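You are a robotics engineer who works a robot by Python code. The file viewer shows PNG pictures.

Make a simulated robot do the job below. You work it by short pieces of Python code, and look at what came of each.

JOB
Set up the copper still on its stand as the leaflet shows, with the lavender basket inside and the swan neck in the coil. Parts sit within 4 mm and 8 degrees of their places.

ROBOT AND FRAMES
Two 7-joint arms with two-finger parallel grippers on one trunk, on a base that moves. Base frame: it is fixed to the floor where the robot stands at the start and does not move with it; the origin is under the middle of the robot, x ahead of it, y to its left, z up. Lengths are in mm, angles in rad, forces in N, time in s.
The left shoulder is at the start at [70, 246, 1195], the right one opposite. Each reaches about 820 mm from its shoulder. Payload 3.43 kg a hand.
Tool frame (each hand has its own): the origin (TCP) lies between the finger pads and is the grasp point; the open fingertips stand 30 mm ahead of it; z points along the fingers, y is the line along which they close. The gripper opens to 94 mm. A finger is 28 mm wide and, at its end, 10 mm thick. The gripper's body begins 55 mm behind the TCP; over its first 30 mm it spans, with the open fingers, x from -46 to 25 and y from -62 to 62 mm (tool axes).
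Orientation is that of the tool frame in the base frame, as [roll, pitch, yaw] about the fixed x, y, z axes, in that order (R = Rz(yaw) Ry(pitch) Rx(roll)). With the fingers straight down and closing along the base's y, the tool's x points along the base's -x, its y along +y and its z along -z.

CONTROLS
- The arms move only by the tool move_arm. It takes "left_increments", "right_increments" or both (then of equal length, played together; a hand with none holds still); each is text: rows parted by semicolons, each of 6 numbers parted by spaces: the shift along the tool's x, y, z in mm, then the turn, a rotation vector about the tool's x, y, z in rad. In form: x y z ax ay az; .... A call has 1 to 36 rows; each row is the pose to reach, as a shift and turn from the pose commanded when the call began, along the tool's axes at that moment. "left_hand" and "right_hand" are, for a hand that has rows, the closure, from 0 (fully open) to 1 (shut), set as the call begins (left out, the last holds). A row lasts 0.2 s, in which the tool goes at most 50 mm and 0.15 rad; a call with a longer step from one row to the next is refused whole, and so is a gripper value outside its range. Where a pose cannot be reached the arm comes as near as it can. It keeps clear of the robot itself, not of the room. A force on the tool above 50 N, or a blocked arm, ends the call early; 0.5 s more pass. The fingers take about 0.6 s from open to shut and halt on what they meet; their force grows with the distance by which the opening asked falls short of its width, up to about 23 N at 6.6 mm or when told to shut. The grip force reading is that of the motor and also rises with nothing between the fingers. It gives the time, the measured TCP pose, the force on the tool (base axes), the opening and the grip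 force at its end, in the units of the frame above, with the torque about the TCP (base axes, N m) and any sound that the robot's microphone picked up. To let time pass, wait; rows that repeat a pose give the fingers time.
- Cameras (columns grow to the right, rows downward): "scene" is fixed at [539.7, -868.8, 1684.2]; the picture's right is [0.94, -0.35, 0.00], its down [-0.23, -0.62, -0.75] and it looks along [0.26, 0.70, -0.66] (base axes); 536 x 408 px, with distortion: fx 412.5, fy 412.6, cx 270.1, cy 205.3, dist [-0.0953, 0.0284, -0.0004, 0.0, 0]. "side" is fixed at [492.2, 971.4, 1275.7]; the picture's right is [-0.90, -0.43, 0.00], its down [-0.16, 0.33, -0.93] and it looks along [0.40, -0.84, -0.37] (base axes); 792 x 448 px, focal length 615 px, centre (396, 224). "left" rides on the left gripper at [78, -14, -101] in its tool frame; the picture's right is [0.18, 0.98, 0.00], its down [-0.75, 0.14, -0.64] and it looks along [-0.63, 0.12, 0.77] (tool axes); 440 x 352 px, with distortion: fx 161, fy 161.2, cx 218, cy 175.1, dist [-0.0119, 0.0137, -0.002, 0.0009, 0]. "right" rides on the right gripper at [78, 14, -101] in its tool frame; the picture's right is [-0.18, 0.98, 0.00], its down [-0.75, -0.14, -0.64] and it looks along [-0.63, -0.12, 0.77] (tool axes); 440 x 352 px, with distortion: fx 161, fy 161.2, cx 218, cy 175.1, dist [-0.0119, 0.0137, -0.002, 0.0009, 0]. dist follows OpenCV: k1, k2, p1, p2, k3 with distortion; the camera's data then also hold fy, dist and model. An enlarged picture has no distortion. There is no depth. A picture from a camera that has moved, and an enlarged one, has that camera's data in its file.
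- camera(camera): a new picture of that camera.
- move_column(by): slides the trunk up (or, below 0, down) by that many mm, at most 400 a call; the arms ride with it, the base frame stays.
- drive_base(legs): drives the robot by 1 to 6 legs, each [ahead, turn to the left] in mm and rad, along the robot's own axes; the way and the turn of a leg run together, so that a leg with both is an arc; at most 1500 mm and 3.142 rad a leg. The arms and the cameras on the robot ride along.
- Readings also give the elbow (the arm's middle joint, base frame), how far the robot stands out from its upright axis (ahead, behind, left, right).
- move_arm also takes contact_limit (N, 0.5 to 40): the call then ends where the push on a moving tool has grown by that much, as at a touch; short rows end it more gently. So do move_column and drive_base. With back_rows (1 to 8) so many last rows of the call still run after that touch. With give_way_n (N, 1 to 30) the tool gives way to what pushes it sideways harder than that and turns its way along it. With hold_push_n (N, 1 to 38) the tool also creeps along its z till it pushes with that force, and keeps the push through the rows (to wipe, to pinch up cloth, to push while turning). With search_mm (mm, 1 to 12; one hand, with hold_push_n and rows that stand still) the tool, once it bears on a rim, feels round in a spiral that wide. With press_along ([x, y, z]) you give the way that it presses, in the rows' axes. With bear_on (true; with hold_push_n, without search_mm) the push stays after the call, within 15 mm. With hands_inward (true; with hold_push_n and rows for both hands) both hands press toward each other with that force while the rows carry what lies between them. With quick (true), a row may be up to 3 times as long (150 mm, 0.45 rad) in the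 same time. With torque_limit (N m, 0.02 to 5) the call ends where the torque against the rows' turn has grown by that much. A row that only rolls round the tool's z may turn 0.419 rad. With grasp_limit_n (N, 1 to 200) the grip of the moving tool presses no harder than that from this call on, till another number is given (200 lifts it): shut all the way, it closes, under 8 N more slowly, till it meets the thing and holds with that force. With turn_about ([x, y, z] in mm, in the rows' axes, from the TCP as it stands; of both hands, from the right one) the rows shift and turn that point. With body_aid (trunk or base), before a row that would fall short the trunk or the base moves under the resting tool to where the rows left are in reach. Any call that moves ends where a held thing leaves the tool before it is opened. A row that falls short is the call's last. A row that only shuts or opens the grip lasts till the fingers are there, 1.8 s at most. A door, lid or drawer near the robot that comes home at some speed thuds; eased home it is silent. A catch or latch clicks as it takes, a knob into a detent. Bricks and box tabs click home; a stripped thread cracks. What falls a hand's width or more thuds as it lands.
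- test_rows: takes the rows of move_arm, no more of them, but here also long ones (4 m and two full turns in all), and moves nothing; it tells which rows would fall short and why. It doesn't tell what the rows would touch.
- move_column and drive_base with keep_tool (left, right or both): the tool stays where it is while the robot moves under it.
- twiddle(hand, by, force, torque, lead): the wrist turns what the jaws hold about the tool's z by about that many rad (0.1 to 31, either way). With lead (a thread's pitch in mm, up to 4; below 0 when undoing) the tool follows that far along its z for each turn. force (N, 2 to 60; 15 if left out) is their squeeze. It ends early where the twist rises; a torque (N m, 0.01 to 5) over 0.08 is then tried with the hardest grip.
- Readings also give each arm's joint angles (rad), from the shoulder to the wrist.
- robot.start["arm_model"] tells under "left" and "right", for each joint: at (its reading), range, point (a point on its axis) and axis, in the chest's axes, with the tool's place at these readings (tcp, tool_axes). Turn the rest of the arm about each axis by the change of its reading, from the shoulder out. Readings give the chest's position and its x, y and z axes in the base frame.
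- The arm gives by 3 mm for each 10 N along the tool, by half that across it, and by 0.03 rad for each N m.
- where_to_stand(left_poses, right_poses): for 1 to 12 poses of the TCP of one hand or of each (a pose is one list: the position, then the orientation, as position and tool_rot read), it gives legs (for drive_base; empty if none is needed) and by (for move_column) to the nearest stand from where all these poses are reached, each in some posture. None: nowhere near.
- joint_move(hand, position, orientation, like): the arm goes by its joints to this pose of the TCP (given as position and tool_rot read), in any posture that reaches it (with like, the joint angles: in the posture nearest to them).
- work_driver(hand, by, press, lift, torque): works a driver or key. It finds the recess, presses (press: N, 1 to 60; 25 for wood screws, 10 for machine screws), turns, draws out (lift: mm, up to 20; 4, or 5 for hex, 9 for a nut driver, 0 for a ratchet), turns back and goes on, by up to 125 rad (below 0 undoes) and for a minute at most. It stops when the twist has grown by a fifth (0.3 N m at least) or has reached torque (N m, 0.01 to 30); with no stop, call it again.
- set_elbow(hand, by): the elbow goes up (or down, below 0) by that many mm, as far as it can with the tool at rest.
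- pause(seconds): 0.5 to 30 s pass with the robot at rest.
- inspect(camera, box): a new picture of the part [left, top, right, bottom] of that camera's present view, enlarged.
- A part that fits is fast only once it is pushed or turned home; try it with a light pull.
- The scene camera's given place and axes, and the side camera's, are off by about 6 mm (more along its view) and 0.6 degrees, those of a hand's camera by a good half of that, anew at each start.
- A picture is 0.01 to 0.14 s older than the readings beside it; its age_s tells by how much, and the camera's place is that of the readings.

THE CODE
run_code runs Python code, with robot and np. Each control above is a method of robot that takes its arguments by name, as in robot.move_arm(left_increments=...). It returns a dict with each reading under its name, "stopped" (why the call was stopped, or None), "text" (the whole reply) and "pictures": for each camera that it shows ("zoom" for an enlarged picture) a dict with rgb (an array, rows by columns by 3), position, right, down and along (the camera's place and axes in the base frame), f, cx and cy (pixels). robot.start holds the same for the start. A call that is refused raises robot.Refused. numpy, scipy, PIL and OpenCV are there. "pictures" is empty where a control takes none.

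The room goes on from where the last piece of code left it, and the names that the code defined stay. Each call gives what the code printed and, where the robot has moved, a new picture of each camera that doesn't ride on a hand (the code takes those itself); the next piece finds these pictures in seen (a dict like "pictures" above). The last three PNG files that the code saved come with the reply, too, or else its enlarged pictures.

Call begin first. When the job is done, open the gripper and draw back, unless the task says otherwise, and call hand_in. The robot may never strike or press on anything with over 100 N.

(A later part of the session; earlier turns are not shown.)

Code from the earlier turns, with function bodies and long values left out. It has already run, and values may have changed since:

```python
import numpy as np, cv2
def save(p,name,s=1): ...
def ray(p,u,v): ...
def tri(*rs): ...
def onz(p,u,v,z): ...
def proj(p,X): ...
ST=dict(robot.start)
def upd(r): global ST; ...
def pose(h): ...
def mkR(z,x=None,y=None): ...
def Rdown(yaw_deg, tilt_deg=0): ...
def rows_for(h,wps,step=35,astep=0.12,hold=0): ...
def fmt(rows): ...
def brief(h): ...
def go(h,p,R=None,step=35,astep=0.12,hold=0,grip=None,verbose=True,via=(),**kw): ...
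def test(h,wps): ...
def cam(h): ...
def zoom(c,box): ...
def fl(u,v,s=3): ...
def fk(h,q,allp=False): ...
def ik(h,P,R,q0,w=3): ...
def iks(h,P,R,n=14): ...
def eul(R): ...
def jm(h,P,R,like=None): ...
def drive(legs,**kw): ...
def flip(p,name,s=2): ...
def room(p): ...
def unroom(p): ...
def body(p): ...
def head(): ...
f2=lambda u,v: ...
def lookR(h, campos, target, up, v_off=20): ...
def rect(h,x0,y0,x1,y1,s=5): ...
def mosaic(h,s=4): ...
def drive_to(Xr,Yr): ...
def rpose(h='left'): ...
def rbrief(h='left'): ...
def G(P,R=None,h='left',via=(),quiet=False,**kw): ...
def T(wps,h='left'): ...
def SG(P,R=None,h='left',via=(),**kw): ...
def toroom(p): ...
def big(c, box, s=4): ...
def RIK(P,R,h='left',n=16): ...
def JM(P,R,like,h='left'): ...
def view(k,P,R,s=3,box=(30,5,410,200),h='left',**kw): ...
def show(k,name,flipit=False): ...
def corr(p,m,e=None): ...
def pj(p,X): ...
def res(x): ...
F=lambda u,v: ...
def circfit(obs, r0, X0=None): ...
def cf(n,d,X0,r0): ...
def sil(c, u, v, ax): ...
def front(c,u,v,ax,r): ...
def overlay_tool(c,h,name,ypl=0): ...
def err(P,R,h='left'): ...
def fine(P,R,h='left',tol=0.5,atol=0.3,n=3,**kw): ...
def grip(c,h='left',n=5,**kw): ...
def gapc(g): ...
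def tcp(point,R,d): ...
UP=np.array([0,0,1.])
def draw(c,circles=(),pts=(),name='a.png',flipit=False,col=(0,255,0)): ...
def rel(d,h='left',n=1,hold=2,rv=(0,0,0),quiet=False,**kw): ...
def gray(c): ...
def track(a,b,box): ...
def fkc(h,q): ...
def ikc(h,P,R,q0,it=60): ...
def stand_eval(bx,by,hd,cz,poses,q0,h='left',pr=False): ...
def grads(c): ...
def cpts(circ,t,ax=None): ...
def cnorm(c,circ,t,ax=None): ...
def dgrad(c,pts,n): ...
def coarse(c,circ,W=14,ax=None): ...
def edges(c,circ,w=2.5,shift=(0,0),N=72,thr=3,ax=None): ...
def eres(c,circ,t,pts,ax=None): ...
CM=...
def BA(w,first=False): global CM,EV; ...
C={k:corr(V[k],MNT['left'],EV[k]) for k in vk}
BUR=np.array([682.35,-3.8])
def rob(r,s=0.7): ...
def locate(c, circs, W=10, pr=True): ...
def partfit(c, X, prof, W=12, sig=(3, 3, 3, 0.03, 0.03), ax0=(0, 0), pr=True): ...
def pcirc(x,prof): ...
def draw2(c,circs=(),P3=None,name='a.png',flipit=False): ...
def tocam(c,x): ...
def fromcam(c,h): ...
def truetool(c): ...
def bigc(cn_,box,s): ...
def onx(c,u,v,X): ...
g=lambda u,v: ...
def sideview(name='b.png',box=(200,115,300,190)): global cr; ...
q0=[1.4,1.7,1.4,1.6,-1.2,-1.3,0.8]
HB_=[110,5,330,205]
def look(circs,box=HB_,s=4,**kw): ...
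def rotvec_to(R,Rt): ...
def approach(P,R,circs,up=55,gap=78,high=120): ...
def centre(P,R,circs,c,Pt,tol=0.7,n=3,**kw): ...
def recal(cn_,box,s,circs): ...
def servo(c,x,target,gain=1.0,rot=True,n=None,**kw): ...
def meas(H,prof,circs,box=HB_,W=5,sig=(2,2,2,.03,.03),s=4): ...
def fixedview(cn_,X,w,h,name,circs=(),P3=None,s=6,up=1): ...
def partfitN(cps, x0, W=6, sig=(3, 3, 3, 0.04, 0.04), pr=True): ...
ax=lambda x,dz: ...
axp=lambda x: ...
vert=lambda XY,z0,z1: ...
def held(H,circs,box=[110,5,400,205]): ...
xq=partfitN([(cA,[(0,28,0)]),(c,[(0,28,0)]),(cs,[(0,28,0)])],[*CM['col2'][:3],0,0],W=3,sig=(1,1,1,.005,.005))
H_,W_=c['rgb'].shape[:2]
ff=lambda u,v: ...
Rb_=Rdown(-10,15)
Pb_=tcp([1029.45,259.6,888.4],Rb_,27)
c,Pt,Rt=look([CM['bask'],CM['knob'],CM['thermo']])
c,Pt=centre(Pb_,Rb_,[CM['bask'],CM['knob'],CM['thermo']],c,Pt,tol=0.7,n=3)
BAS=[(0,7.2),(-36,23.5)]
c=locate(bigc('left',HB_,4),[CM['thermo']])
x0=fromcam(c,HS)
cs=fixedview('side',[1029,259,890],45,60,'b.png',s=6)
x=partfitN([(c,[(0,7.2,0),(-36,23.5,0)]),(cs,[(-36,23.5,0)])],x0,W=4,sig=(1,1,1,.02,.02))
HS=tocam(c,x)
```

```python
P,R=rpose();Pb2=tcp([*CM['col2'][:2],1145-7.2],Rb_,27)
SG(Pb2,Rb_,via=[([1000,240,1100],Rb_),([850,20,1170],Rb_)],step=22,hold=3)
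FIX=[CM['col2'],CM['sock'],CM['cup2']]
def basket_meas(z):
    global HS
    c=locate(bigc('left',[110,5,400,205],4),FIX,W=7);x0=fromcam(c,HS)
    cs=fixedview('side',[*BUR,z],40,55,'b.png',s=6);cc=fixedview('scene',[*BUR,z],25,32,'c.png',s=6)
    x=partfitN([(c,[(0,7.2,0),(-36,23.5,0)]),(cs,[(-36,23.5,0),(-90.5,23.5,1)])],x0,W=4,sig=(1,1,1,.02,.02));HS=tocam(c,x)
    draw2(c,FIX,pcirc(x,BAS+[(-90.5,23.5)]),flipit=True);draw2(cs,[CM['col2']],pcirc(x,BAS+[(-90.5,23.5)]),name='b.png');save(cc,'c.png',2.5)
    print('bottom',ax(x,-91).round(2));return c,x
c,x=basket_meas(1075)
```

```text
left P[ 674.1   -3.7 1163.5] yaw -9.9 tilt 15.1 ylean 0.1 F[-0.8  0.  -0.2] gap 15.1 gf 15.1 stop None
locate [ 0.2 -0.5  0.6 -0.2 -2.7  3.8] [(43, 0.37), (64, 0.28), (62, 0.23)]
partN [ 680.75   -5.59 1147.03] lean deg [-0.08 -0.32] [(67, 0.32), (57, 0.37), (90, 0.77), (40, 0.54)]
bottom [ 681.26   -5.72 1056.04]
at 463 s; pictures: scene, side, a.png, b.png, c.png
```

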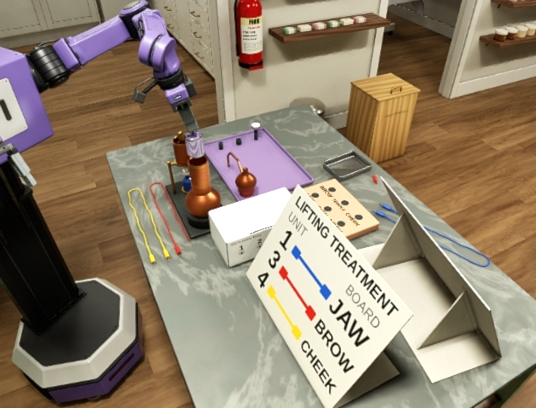

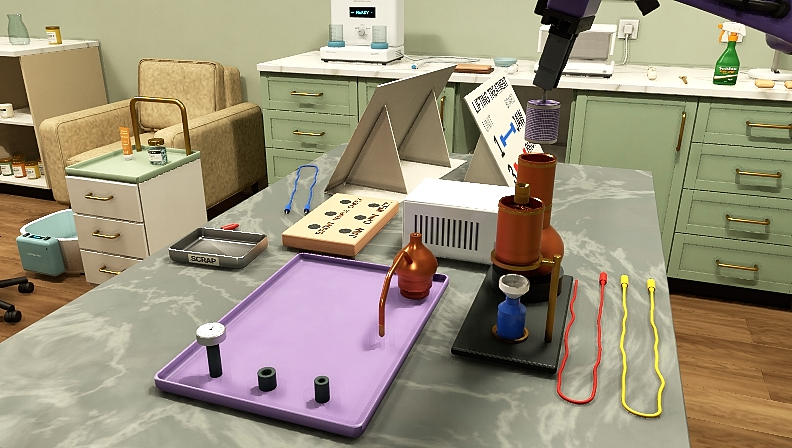

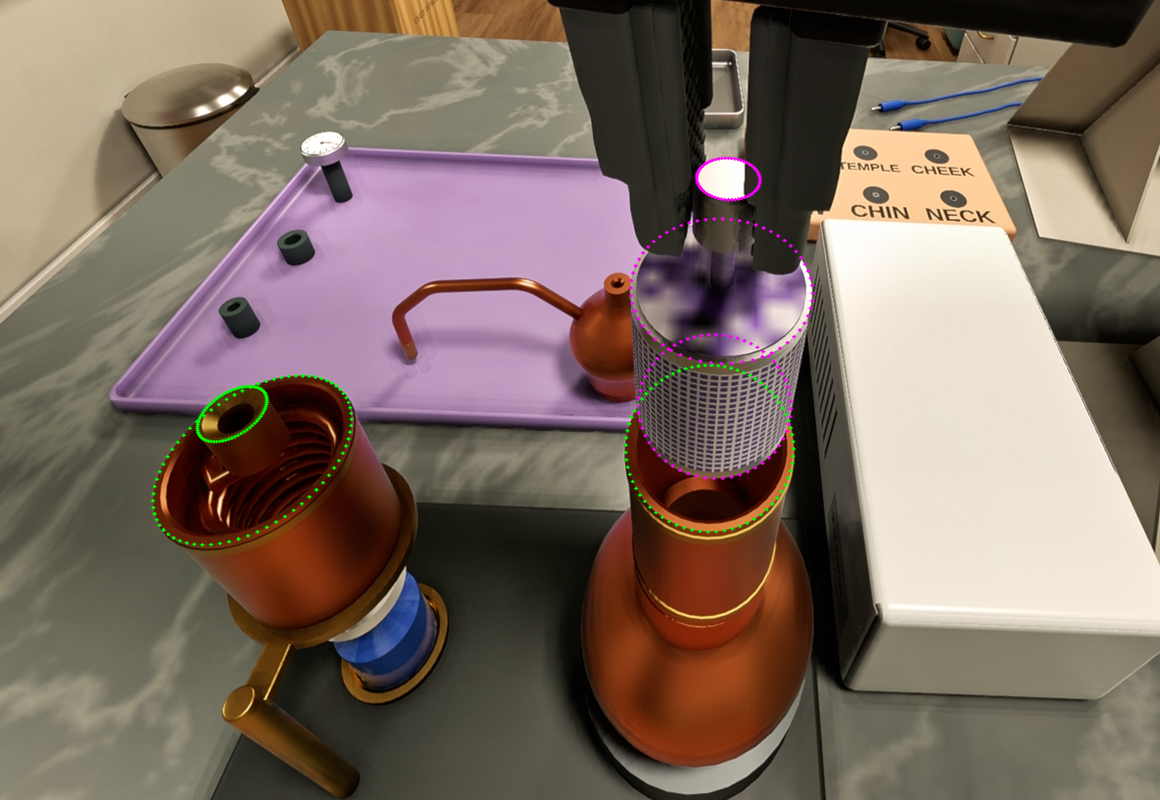

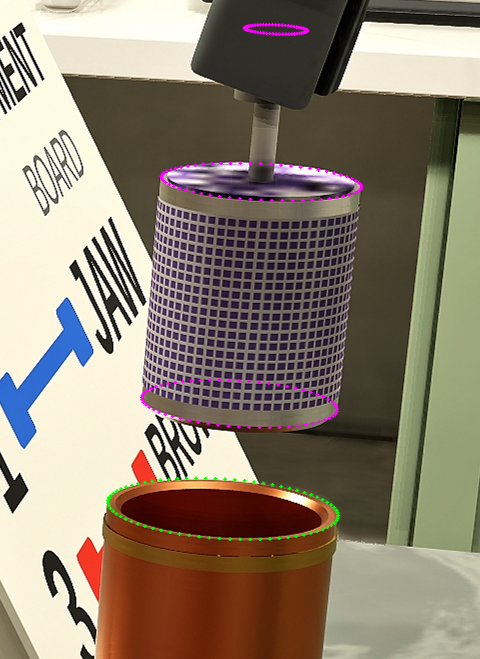

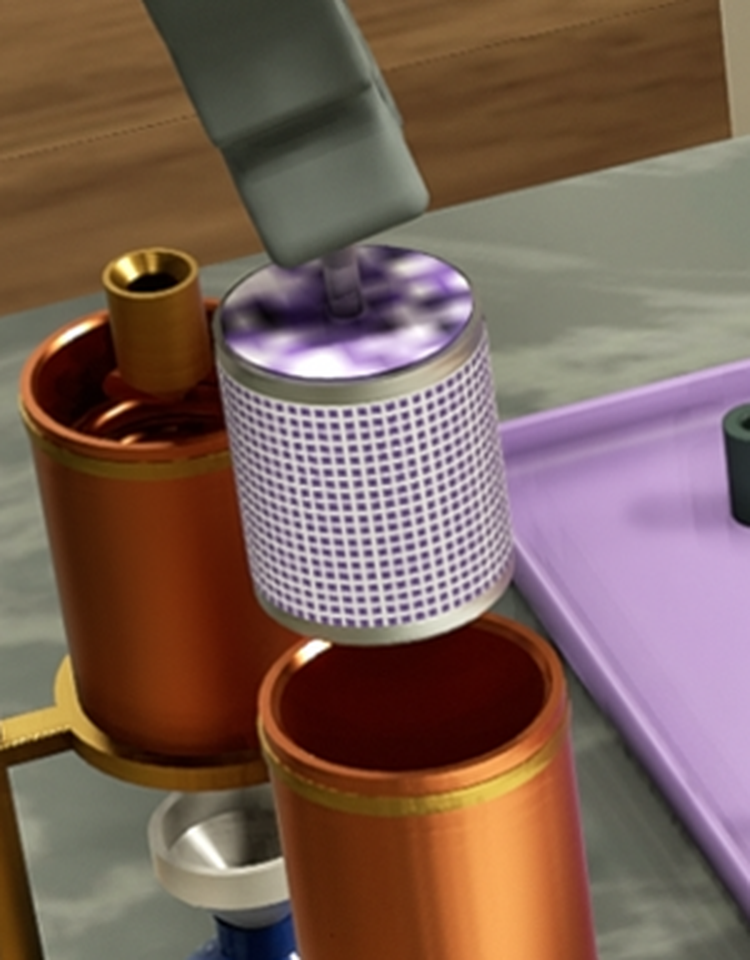

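```python
servo(c,x,[*CM['col2'][:2],1127],n=6,contact_limit=2.5)
c,x=basket_meas(1065)
```

```text
asked [  2.18   0.66 -20.  ] got [  2.2    0.63 -19.5 ] left P[ 676.3   -3.1 1144. ] yaw -9.9 tilt 15.1 ylean 0.1 F[ 0.4 -0.6 -1.6] gap 15.1 gf 16.0 stop None
locate [ 0.1 -0.   0.1 -0.5 -1.9  5.8] [(42, 0.4), (64, 0.33), (59, 0.28)]
partN [ 682.3    -4.48 1127.37] lean deg [-0.09 -0.4 ] [(67, 0.29), (59, 0.28), (80, 0.69), (43, 0.38)]
bottom [ 682.94   -4.62 1036.37]
at 465 s; pictures: scene, side, a.png, b.png, c.png
```

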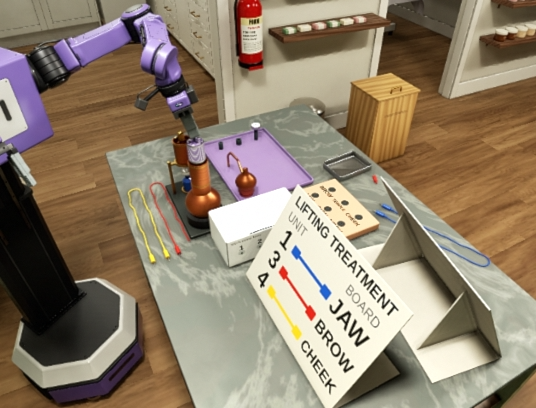

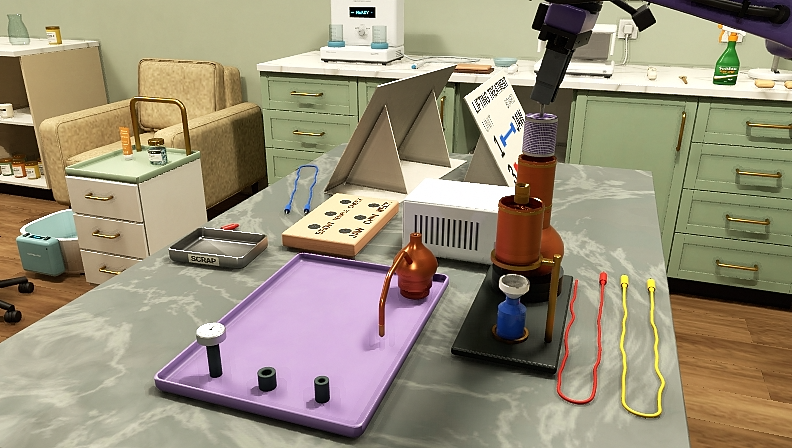

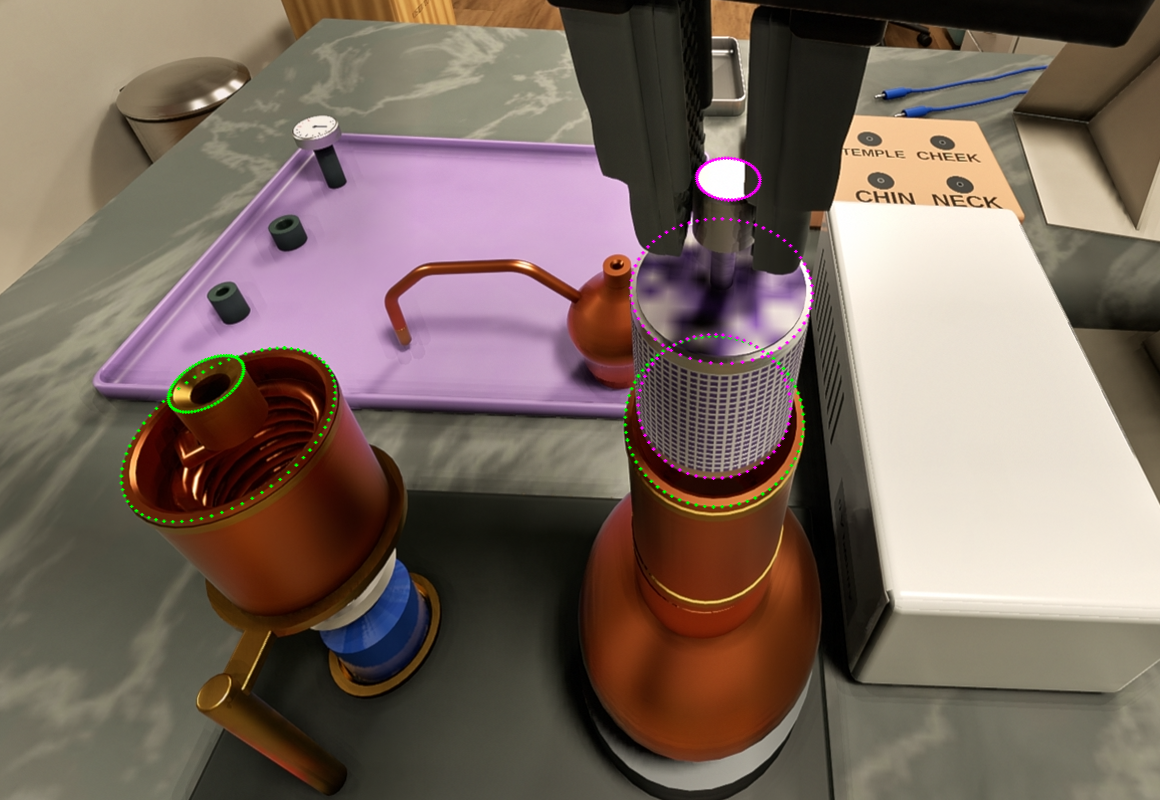

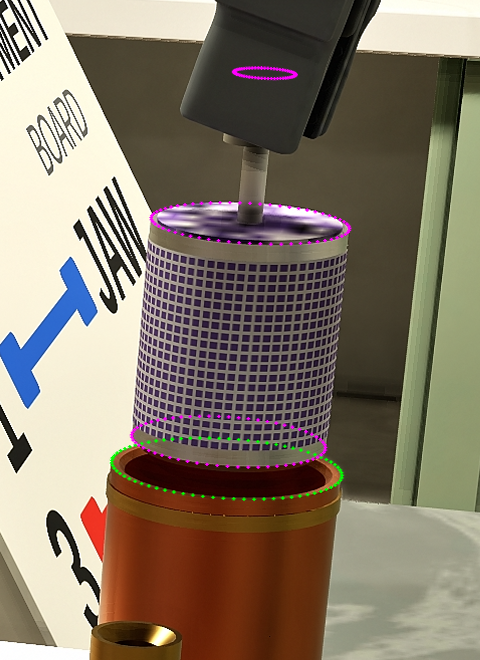

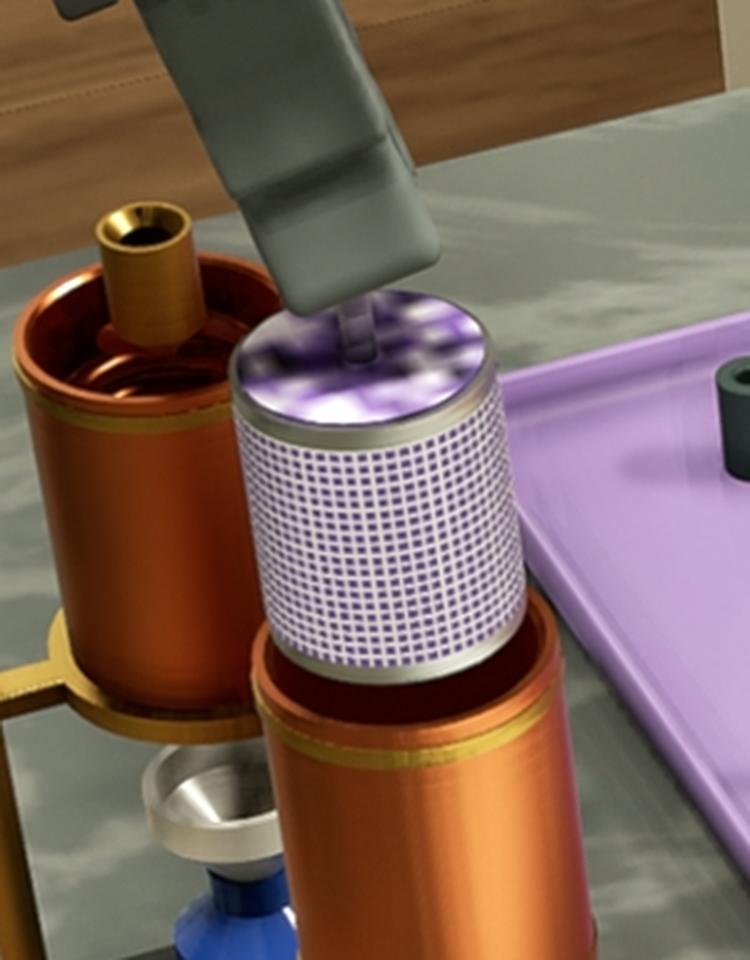

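```python
r=rel([0,0,-45],n=24,contact_limit=2.5)
c,x=held(HS,FIX)
if not r['stopped']:
    e=CM['col2'][:2]-x[:2];print(e)
    r=rel([*(np.clip(e,-1,1)*0.7),-(x[2]-1041.5)],n=28,contact_limit=2.5)
    c,x=held(HS,FIX)
draw2(c,FIX,pcirc(x,BAS),flipit=True);cs=fixedview('side',[*BUR,1030],40,45,'b.png',s=6,up=1.5)
```

```text
asked [  0   0 -45] got [  2.38  -0.3  -45.8 ] left P[ 678.7   -3.4 1098.2] yaw -9.9 tilt 15.1 ylean 0.1 F[-0.4 -0.3  0.4] gap 15.1 gf 15.1 stop None
locate [-0.9  0.9  0.1 -1.2 -2.7  5.5] [(40, 0.27), (68, 0.24), (57, 0.25)]
held [ 683.34   -4.72 1082.28] [-0.02 -0.46]
[-0.50051157 -0.19101551]
asked [ -0.35  -0.13 -40.78] got [ -2.56  -0.28 -35.8 ] left P[ 676.2   -3.7 1062.4] yaw -9.9 tilt 15.1 ylean 0.1 F[0.7 0.8 0.1] gap 15.1 gf 15.2 stop stopped in row 27 (left hand): the force on the tool changed by as much as was asked; the commanded pose now lies on the row's line, as far along as the tool got
locate [ 0.7  1.1  0.1 -1.8 -1.7  5.6] [(44, 0.46), (61, 0.26), (40, 0.23)]
held [ 682.62   -4.36 1045.55] [ 0.06 -0.41]
at 476 s; pictures: scene, side, a.png, b.png
```

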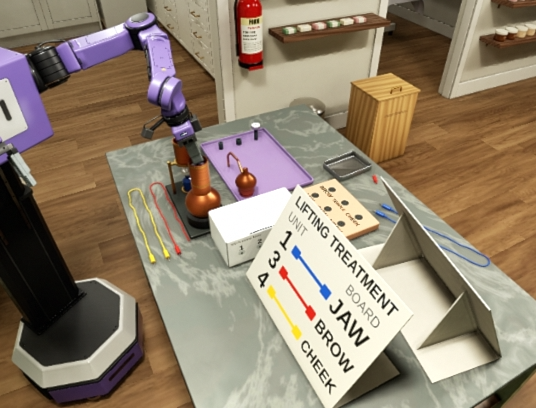

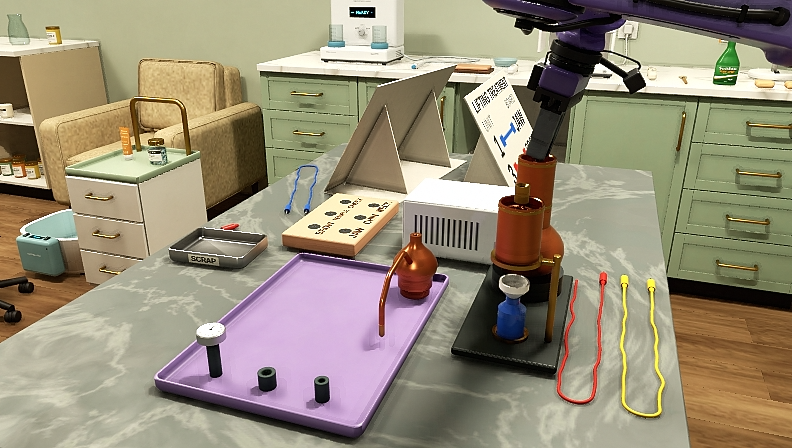

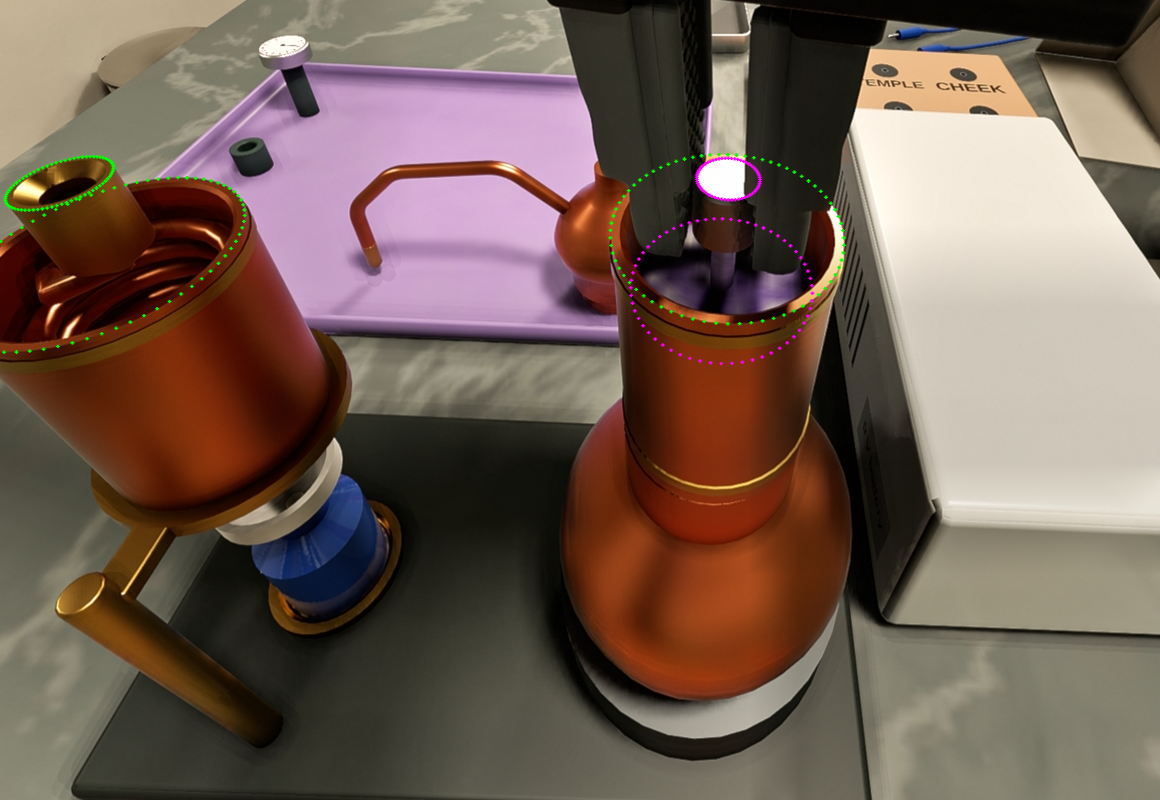

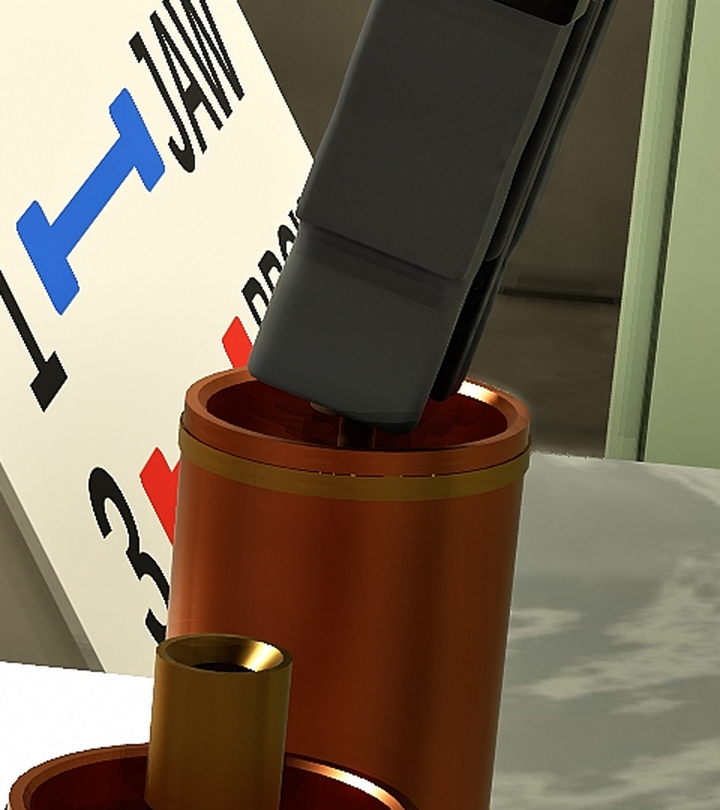

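```python
grip(gapc(24),n=6)
rel([0,0,50],n=8,contact_limit=3)
c=locate(bigc('left',[110,5,400,205],4),FIX,W=7)
cs=fixedview('side',[*BUR,1030],40,45,'b.png',s=6,up=1.5)
xs=partfitN([(c,[(0,7.2,0)]),(cs,[(0,7.2,0)])],[*CM['col2'][:2],1045.5,0,0],W=4,sig=(1,1,1,.005,.005))
draw2(c,FIX,pcirc(xs,BAS[:1]),flipit=True)
print('sock-col',CM['sock'][:2]-CM['col2'][:2],np.linalg.norm(CM['sock'][:2]-CM['col2'][:2]),np.degrees(np.arctan2(*(CM['sock'][:2]-CM['col2'][:2])[::-1])))
tip,e=tri(ray(C[11],*F(292,517)),ray(C[12],*F(531,743)),ray(C[13],*F(1082,722)),ray(C[14],459,361),ray(C[15],322,355));print('tip',tip,e,tip[:2]-CM['cap'][:2])
b=CM['cap'];print('cap step',front(C[15],478,142,b,28),front(C[11],*F(545,350),b,28),'bottom',front(C[15],490,184,b,23.5),'bulb',sil(C[11],*F(617,265),b),sil(C[11],*F(486,268),b),'nipple',sil(C[12],*F(1135,505),b),sil(C[12],*F(1216,550),b),sil(C[12],*F(1130,525),b))
print('neck apex',onx(C[12],*F(920,449),853.2),onx(C[12],*F(690,441),854),onx(C[12],*F(1050,605),852.6))
```

```text
left P[ 676.5   -3.8 1062.3] yaw -9.9 tilt 14.7 ylean 0.2 F[ 0.1 -0.6  0.1] gap 24.0 gf 0.1 stop None
asked [ 0  0 50] got [-0.15 -0.38 52.  ] left P[ 676.3   -4.2 1114.3] yaw -9.8 tilt 14.6 ylean 0.2 F[-0.3 -0.2  0.3] gap 24.0 gf 0.0 stop None
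locate [ 0.9 -0.8  0.7  0.2 -1.1  5.6] [(67, 0.24), (62, 0.3), (60, 0.29)]
partN [ 682.78   -4.32 1045.71] lean deg [0.13 0.03] [(93, 0.14), (81, 0.26)]
sock-col [  2.46135817 156.40844129] 156.42780696315563 89.09842592757072
tip [854.3 210.4 811.7] [0.5, 0.4, 1.3, 0.6, 0.3] [  2.05265876 154.43489505]
cap step 820.5 820.3 bottom 804.5 bulb (34.9, 859.9) (36.0, 855.2) nipple (8.6, 897.1) (9.1, 894.7) (9.1, 891.6)
neck apex [853.2 121.2 904.7] [854.  180.2 897.1] [852.6  83.3 870.7]
at 480 s; pictures: scene, side, b.png, a.png
```

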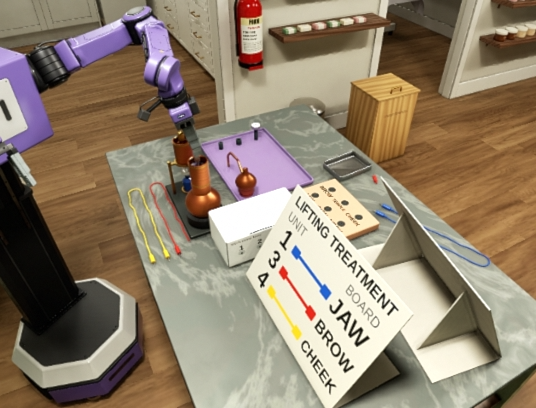

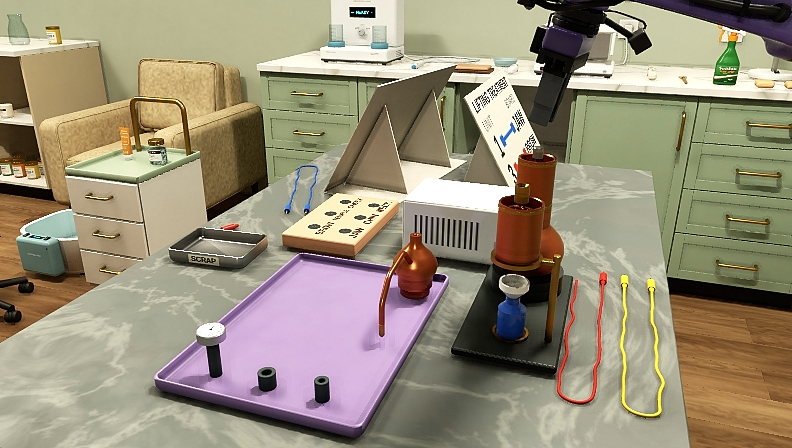

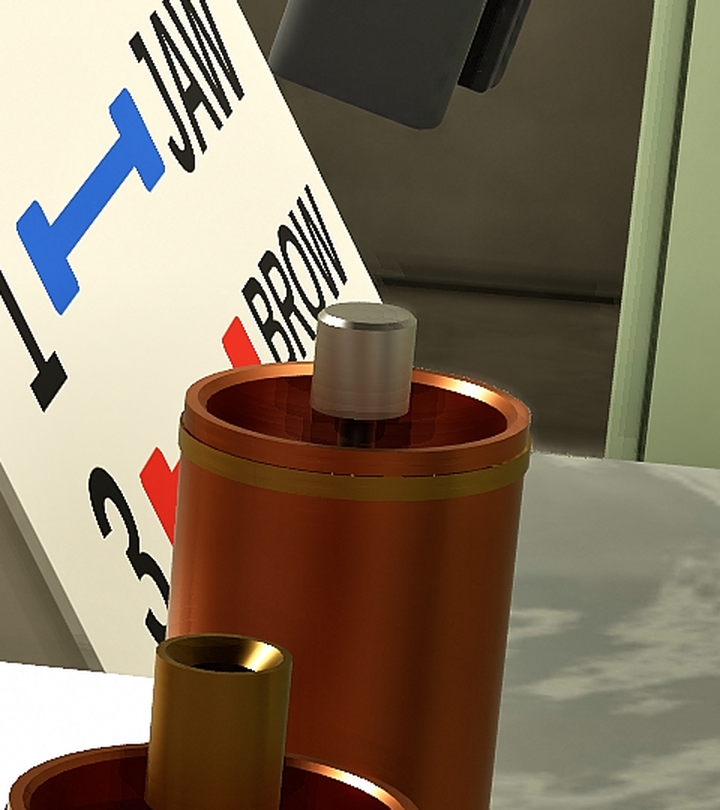

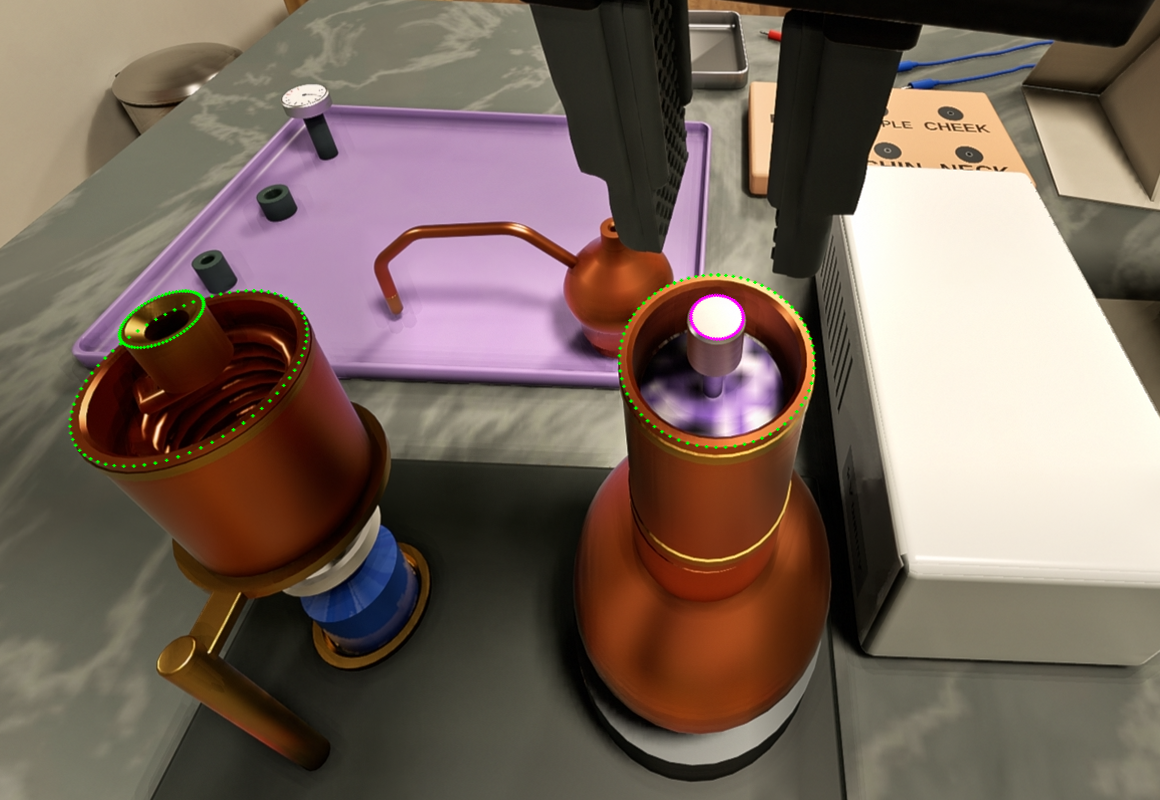

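```python
Rh=Rdown(-1,0);Ph=np.array([852.25,56,922.6])
print(T([([850,40,1150],Rh),(Ph,Rh),(Ph+UP*270,Rh),([*CM['col2'][:2],1192],Rh),([*CM['col2'][:2],1130],Rh)]))
SG([850,40,1130],Rh,step=25)
c,Pt,Rt=approach(Ph,Rh,[CM['cap']],up=30,gap=32,high=110)
rel(Ph+UP*1-Pt,n=10,hold=3,rv=rotvec_to(Rh,Rt),contact_limit=3)
c,Pt,Rt=look([CM['cap']]);print('true',Pt.round(1),'want',Ph.round(1))
c,Pt=centre(Ph,Rh,[CM['cap']],c,Pt,tol=0.6,n=3)
c=locate(bigc('left',[110,5,400,205],4),[CM['cap']]);draw(c,[CM['cap']],[tip],flipit=True)
cs=fixedview('side',[852,56,880],45,55,'b.png',s=6)
```

```text
every row is in reach
left P[ 849.4   39.3 1129.3] yaw -1.6 tilt 0.2 ylean -0.5 F[ 0.2  0.6 -0.3] gap 24.0 gf 0.0 stop None
left P[ 852.1   56.2 1034.3] yaw -0.7 tilt -0.2 ylean 0.4 F[0.4 1.  0.4] gap 32.2 gf 0.0 stop None
left P[853.2  57.2 952.6] yaw -1.0 tilt 0.3 ylean 0.2 F[0.4 0.6 0.7] gap 32.2 gf 0.1 stop None
locate [-0.2  0.6  0.  -0.6 -0.3 -0.1] [(72, 0.02)]
true [853.7  57.  953. ] want [852.2  56.  952.6]
asked [ -1.49  -1.03 -29.41] got [ -0.93  -0.99 -31.2 ] left P[852.3  56.2 921.4] yaw -1.0 tilt -0.0 ylean -0.2 F[0.3 0.1 0.5] gap 32.2 gf 0.1 stop None
locate [-0.4  0.4 -0.7 -0.5 -0.4 -0.1] [(72, 0.03)]
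true [852.3  55.8 922.2] want [852.2  56.  922.6]
locate [-0.4  0.5 -0.7 -0.5 -0.4 -0.1] [(72, 0.02)]
at 489 s; pictures: scene, side, a.png, b.png
```

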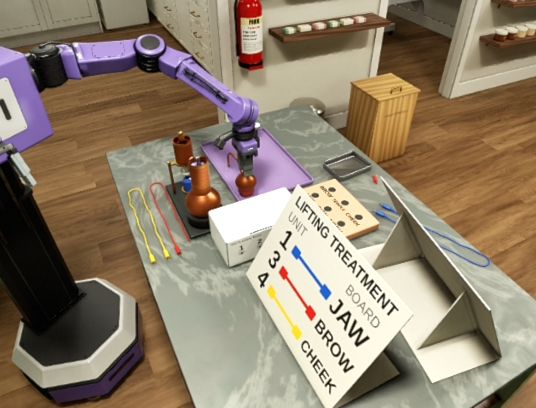

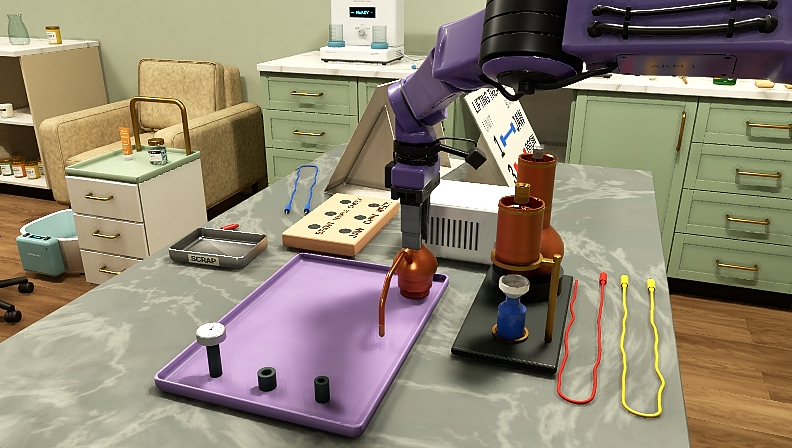

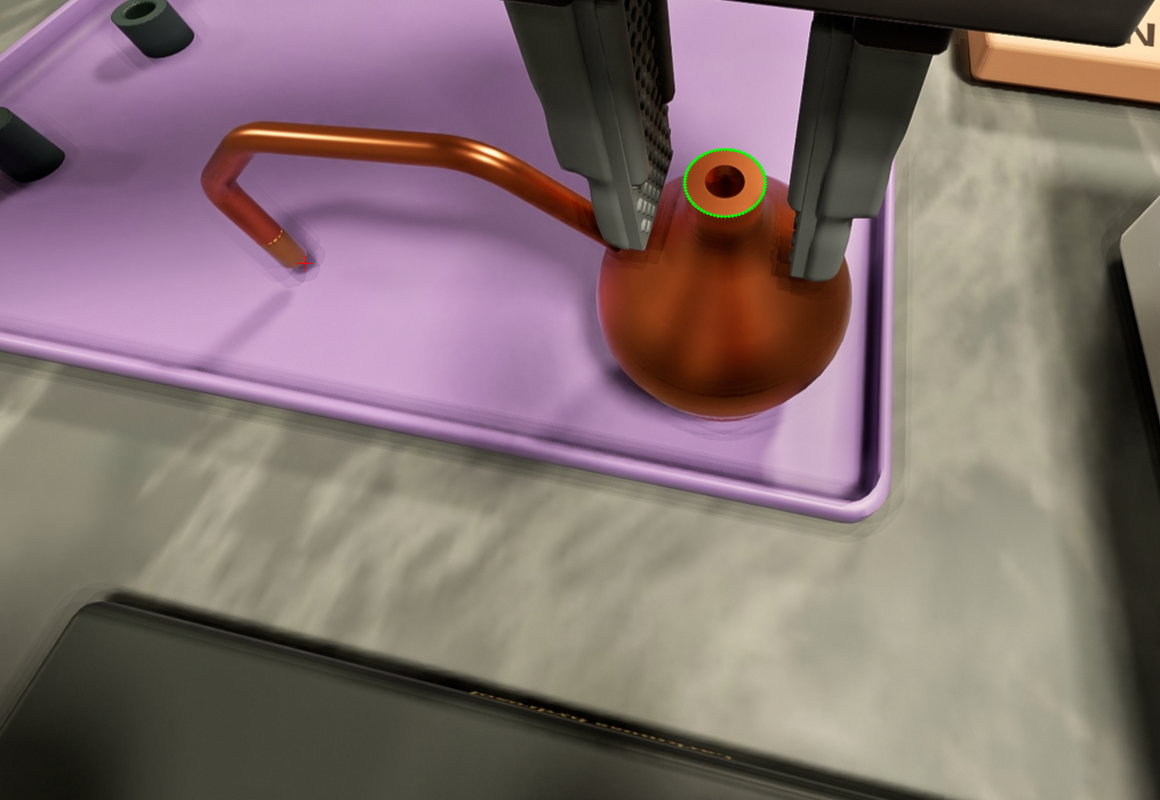

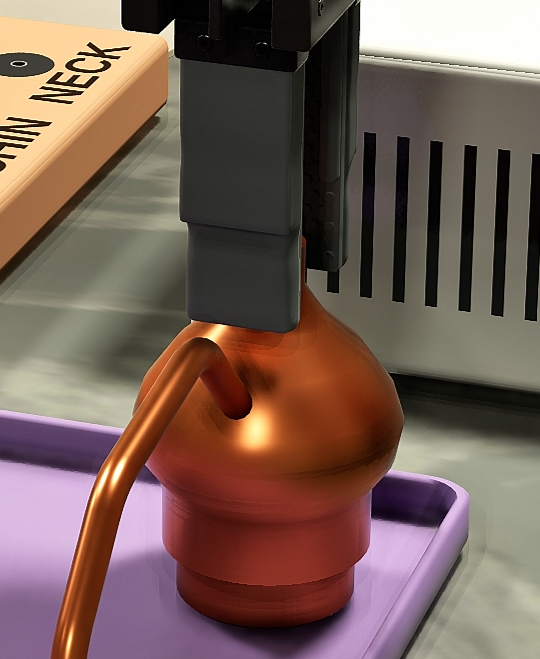

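```python
cpre=c
grip(1.0,n=7,grasp_limit_n=200)
c1=bigc('left',[110,5,400,205],4)
rel([0,0,20],n=6,hold=4)
c2=bigc('left',[110,5,400,205],4)
H_,W_=c2['rgb'].shape[:2]
def fbox(u0,v0,u1,v1): return [W_-u1,H_-v1,W_-u0,H_-v0]
for nm,b in dict(tip=fbox(262,228,310,272),bend=fbox(195,115,290,200),top=fbox(700,160,745,205)).items():
    print(nm,track(gray(cpre),gray(c1),b).round(1),track(gray(cpre),gray(c2),b).round(1))
flip(c2,'a.png',1)
cs=fixedview('side',[852,130,880],60,70,'b.png',s=6)
```

```text
left P[851.5  56.1 924.5] yaw -1.0 tilt 0.1 ylean -0.1 F[0.2 0.8 5. ] gap 17.3 gf 23.1 stop None
asked [ 0  0 20] got [ 0.71  0.01 16.9 ] left P[852.3  56.1 941.4] yaw -1.0 tilt -0.0 ylean -0.3 F[-0.3 -0.5 -2.2] gap 17.3 gf 22.8 stop None
tip [-4.9 -6.2] [-5.1 -6.1]
bend [-6.2 -8.7] [-6.1 -8.7]
top [-114.8 -451.4] [  2.5 -67. ]
at 493 s; pictures: scene, side, a.png, b.png
```

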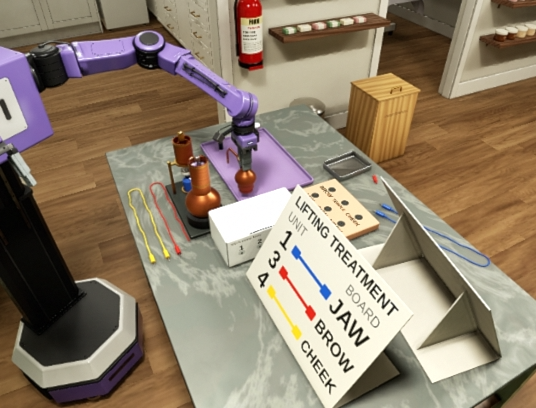

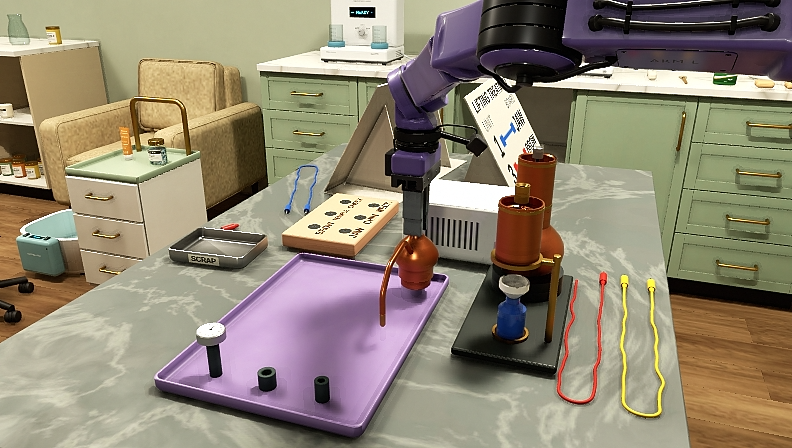

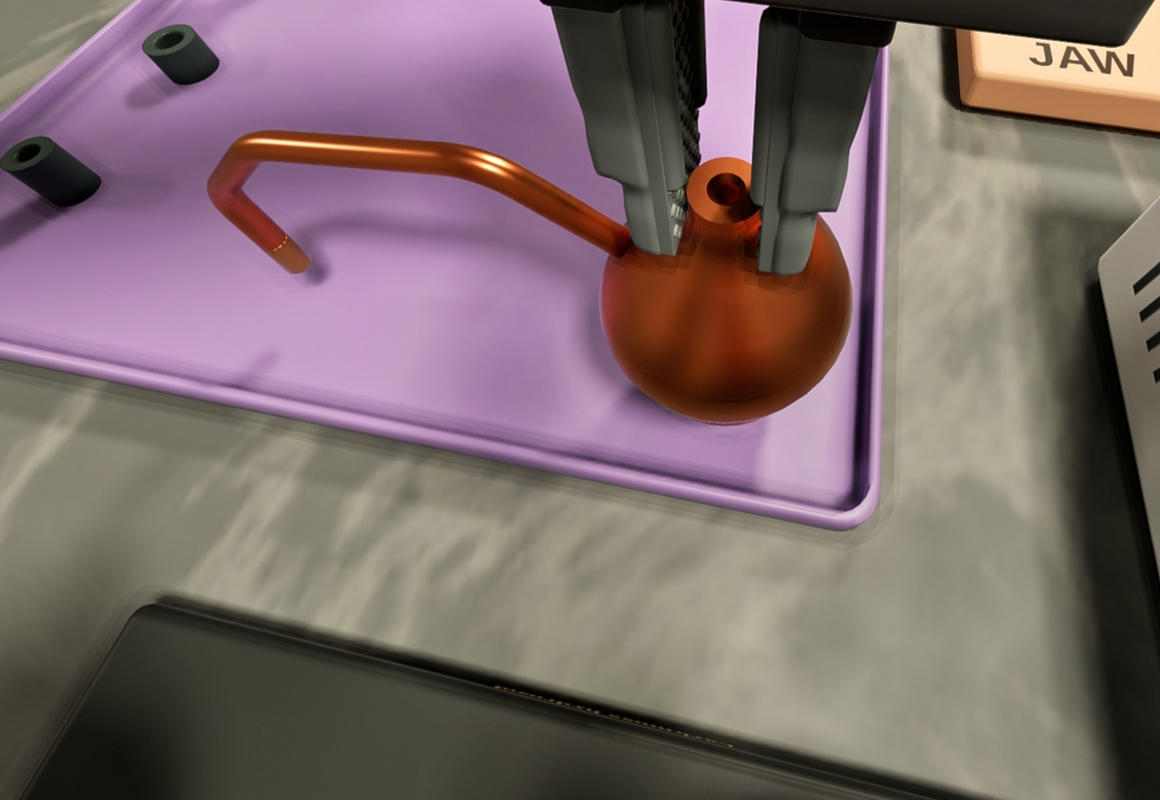

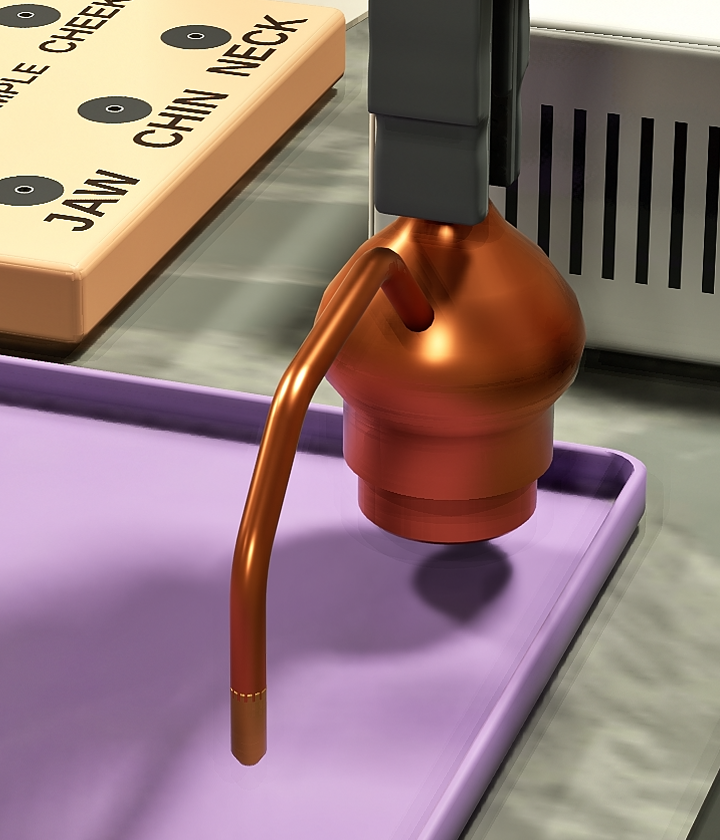

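```python
P,R=rpose()
SG([*CM['col2'][:2],1192],Rh,via=[([P[0],P[1],1192],Rh)],step=16,hold=3)
c=locate(bigc('left',[110,5,400,205],4),[CM['sock'],CM['cup2'],CM['col2']],W=8)
print('tip shift',track(gray(c2),gray(c),fbox(268,234,314,278)).round(1))
draw(c,[CM['sock'],CM['cup2'],CM['col2']],flipit=True)
cs=fixedview('side',[684,70,1095],45,65,'b.png',[CM['sock'],CM['col2']],s=6)
cc=fixedview('scene',[684,70,1095],35,45,'c.png',[CM['sock'],CM['col2']],s=6,up=2)
print(ST['left_joint angles'])
```

```text
left P[ 684.2   -4.7 1191.5] yaw -1.0 tilt -0.2 ylean 0.0 F[-0.6 -0.5 -1.8] gap 17.3 gf 22.8 stop None
locate [-0.4  1.2  0.6 -2.   1.5 -2. ] [(62, 0.22), (64, 0.44), (33, 0.32)]
tip shift [-640.7 -429.1]
[2.215, 1.011, 1.126, 1.597, -0.541, -2.065, 2.243]
at 499 s; pictures: scene, side, a.png, b.png, c.png
```

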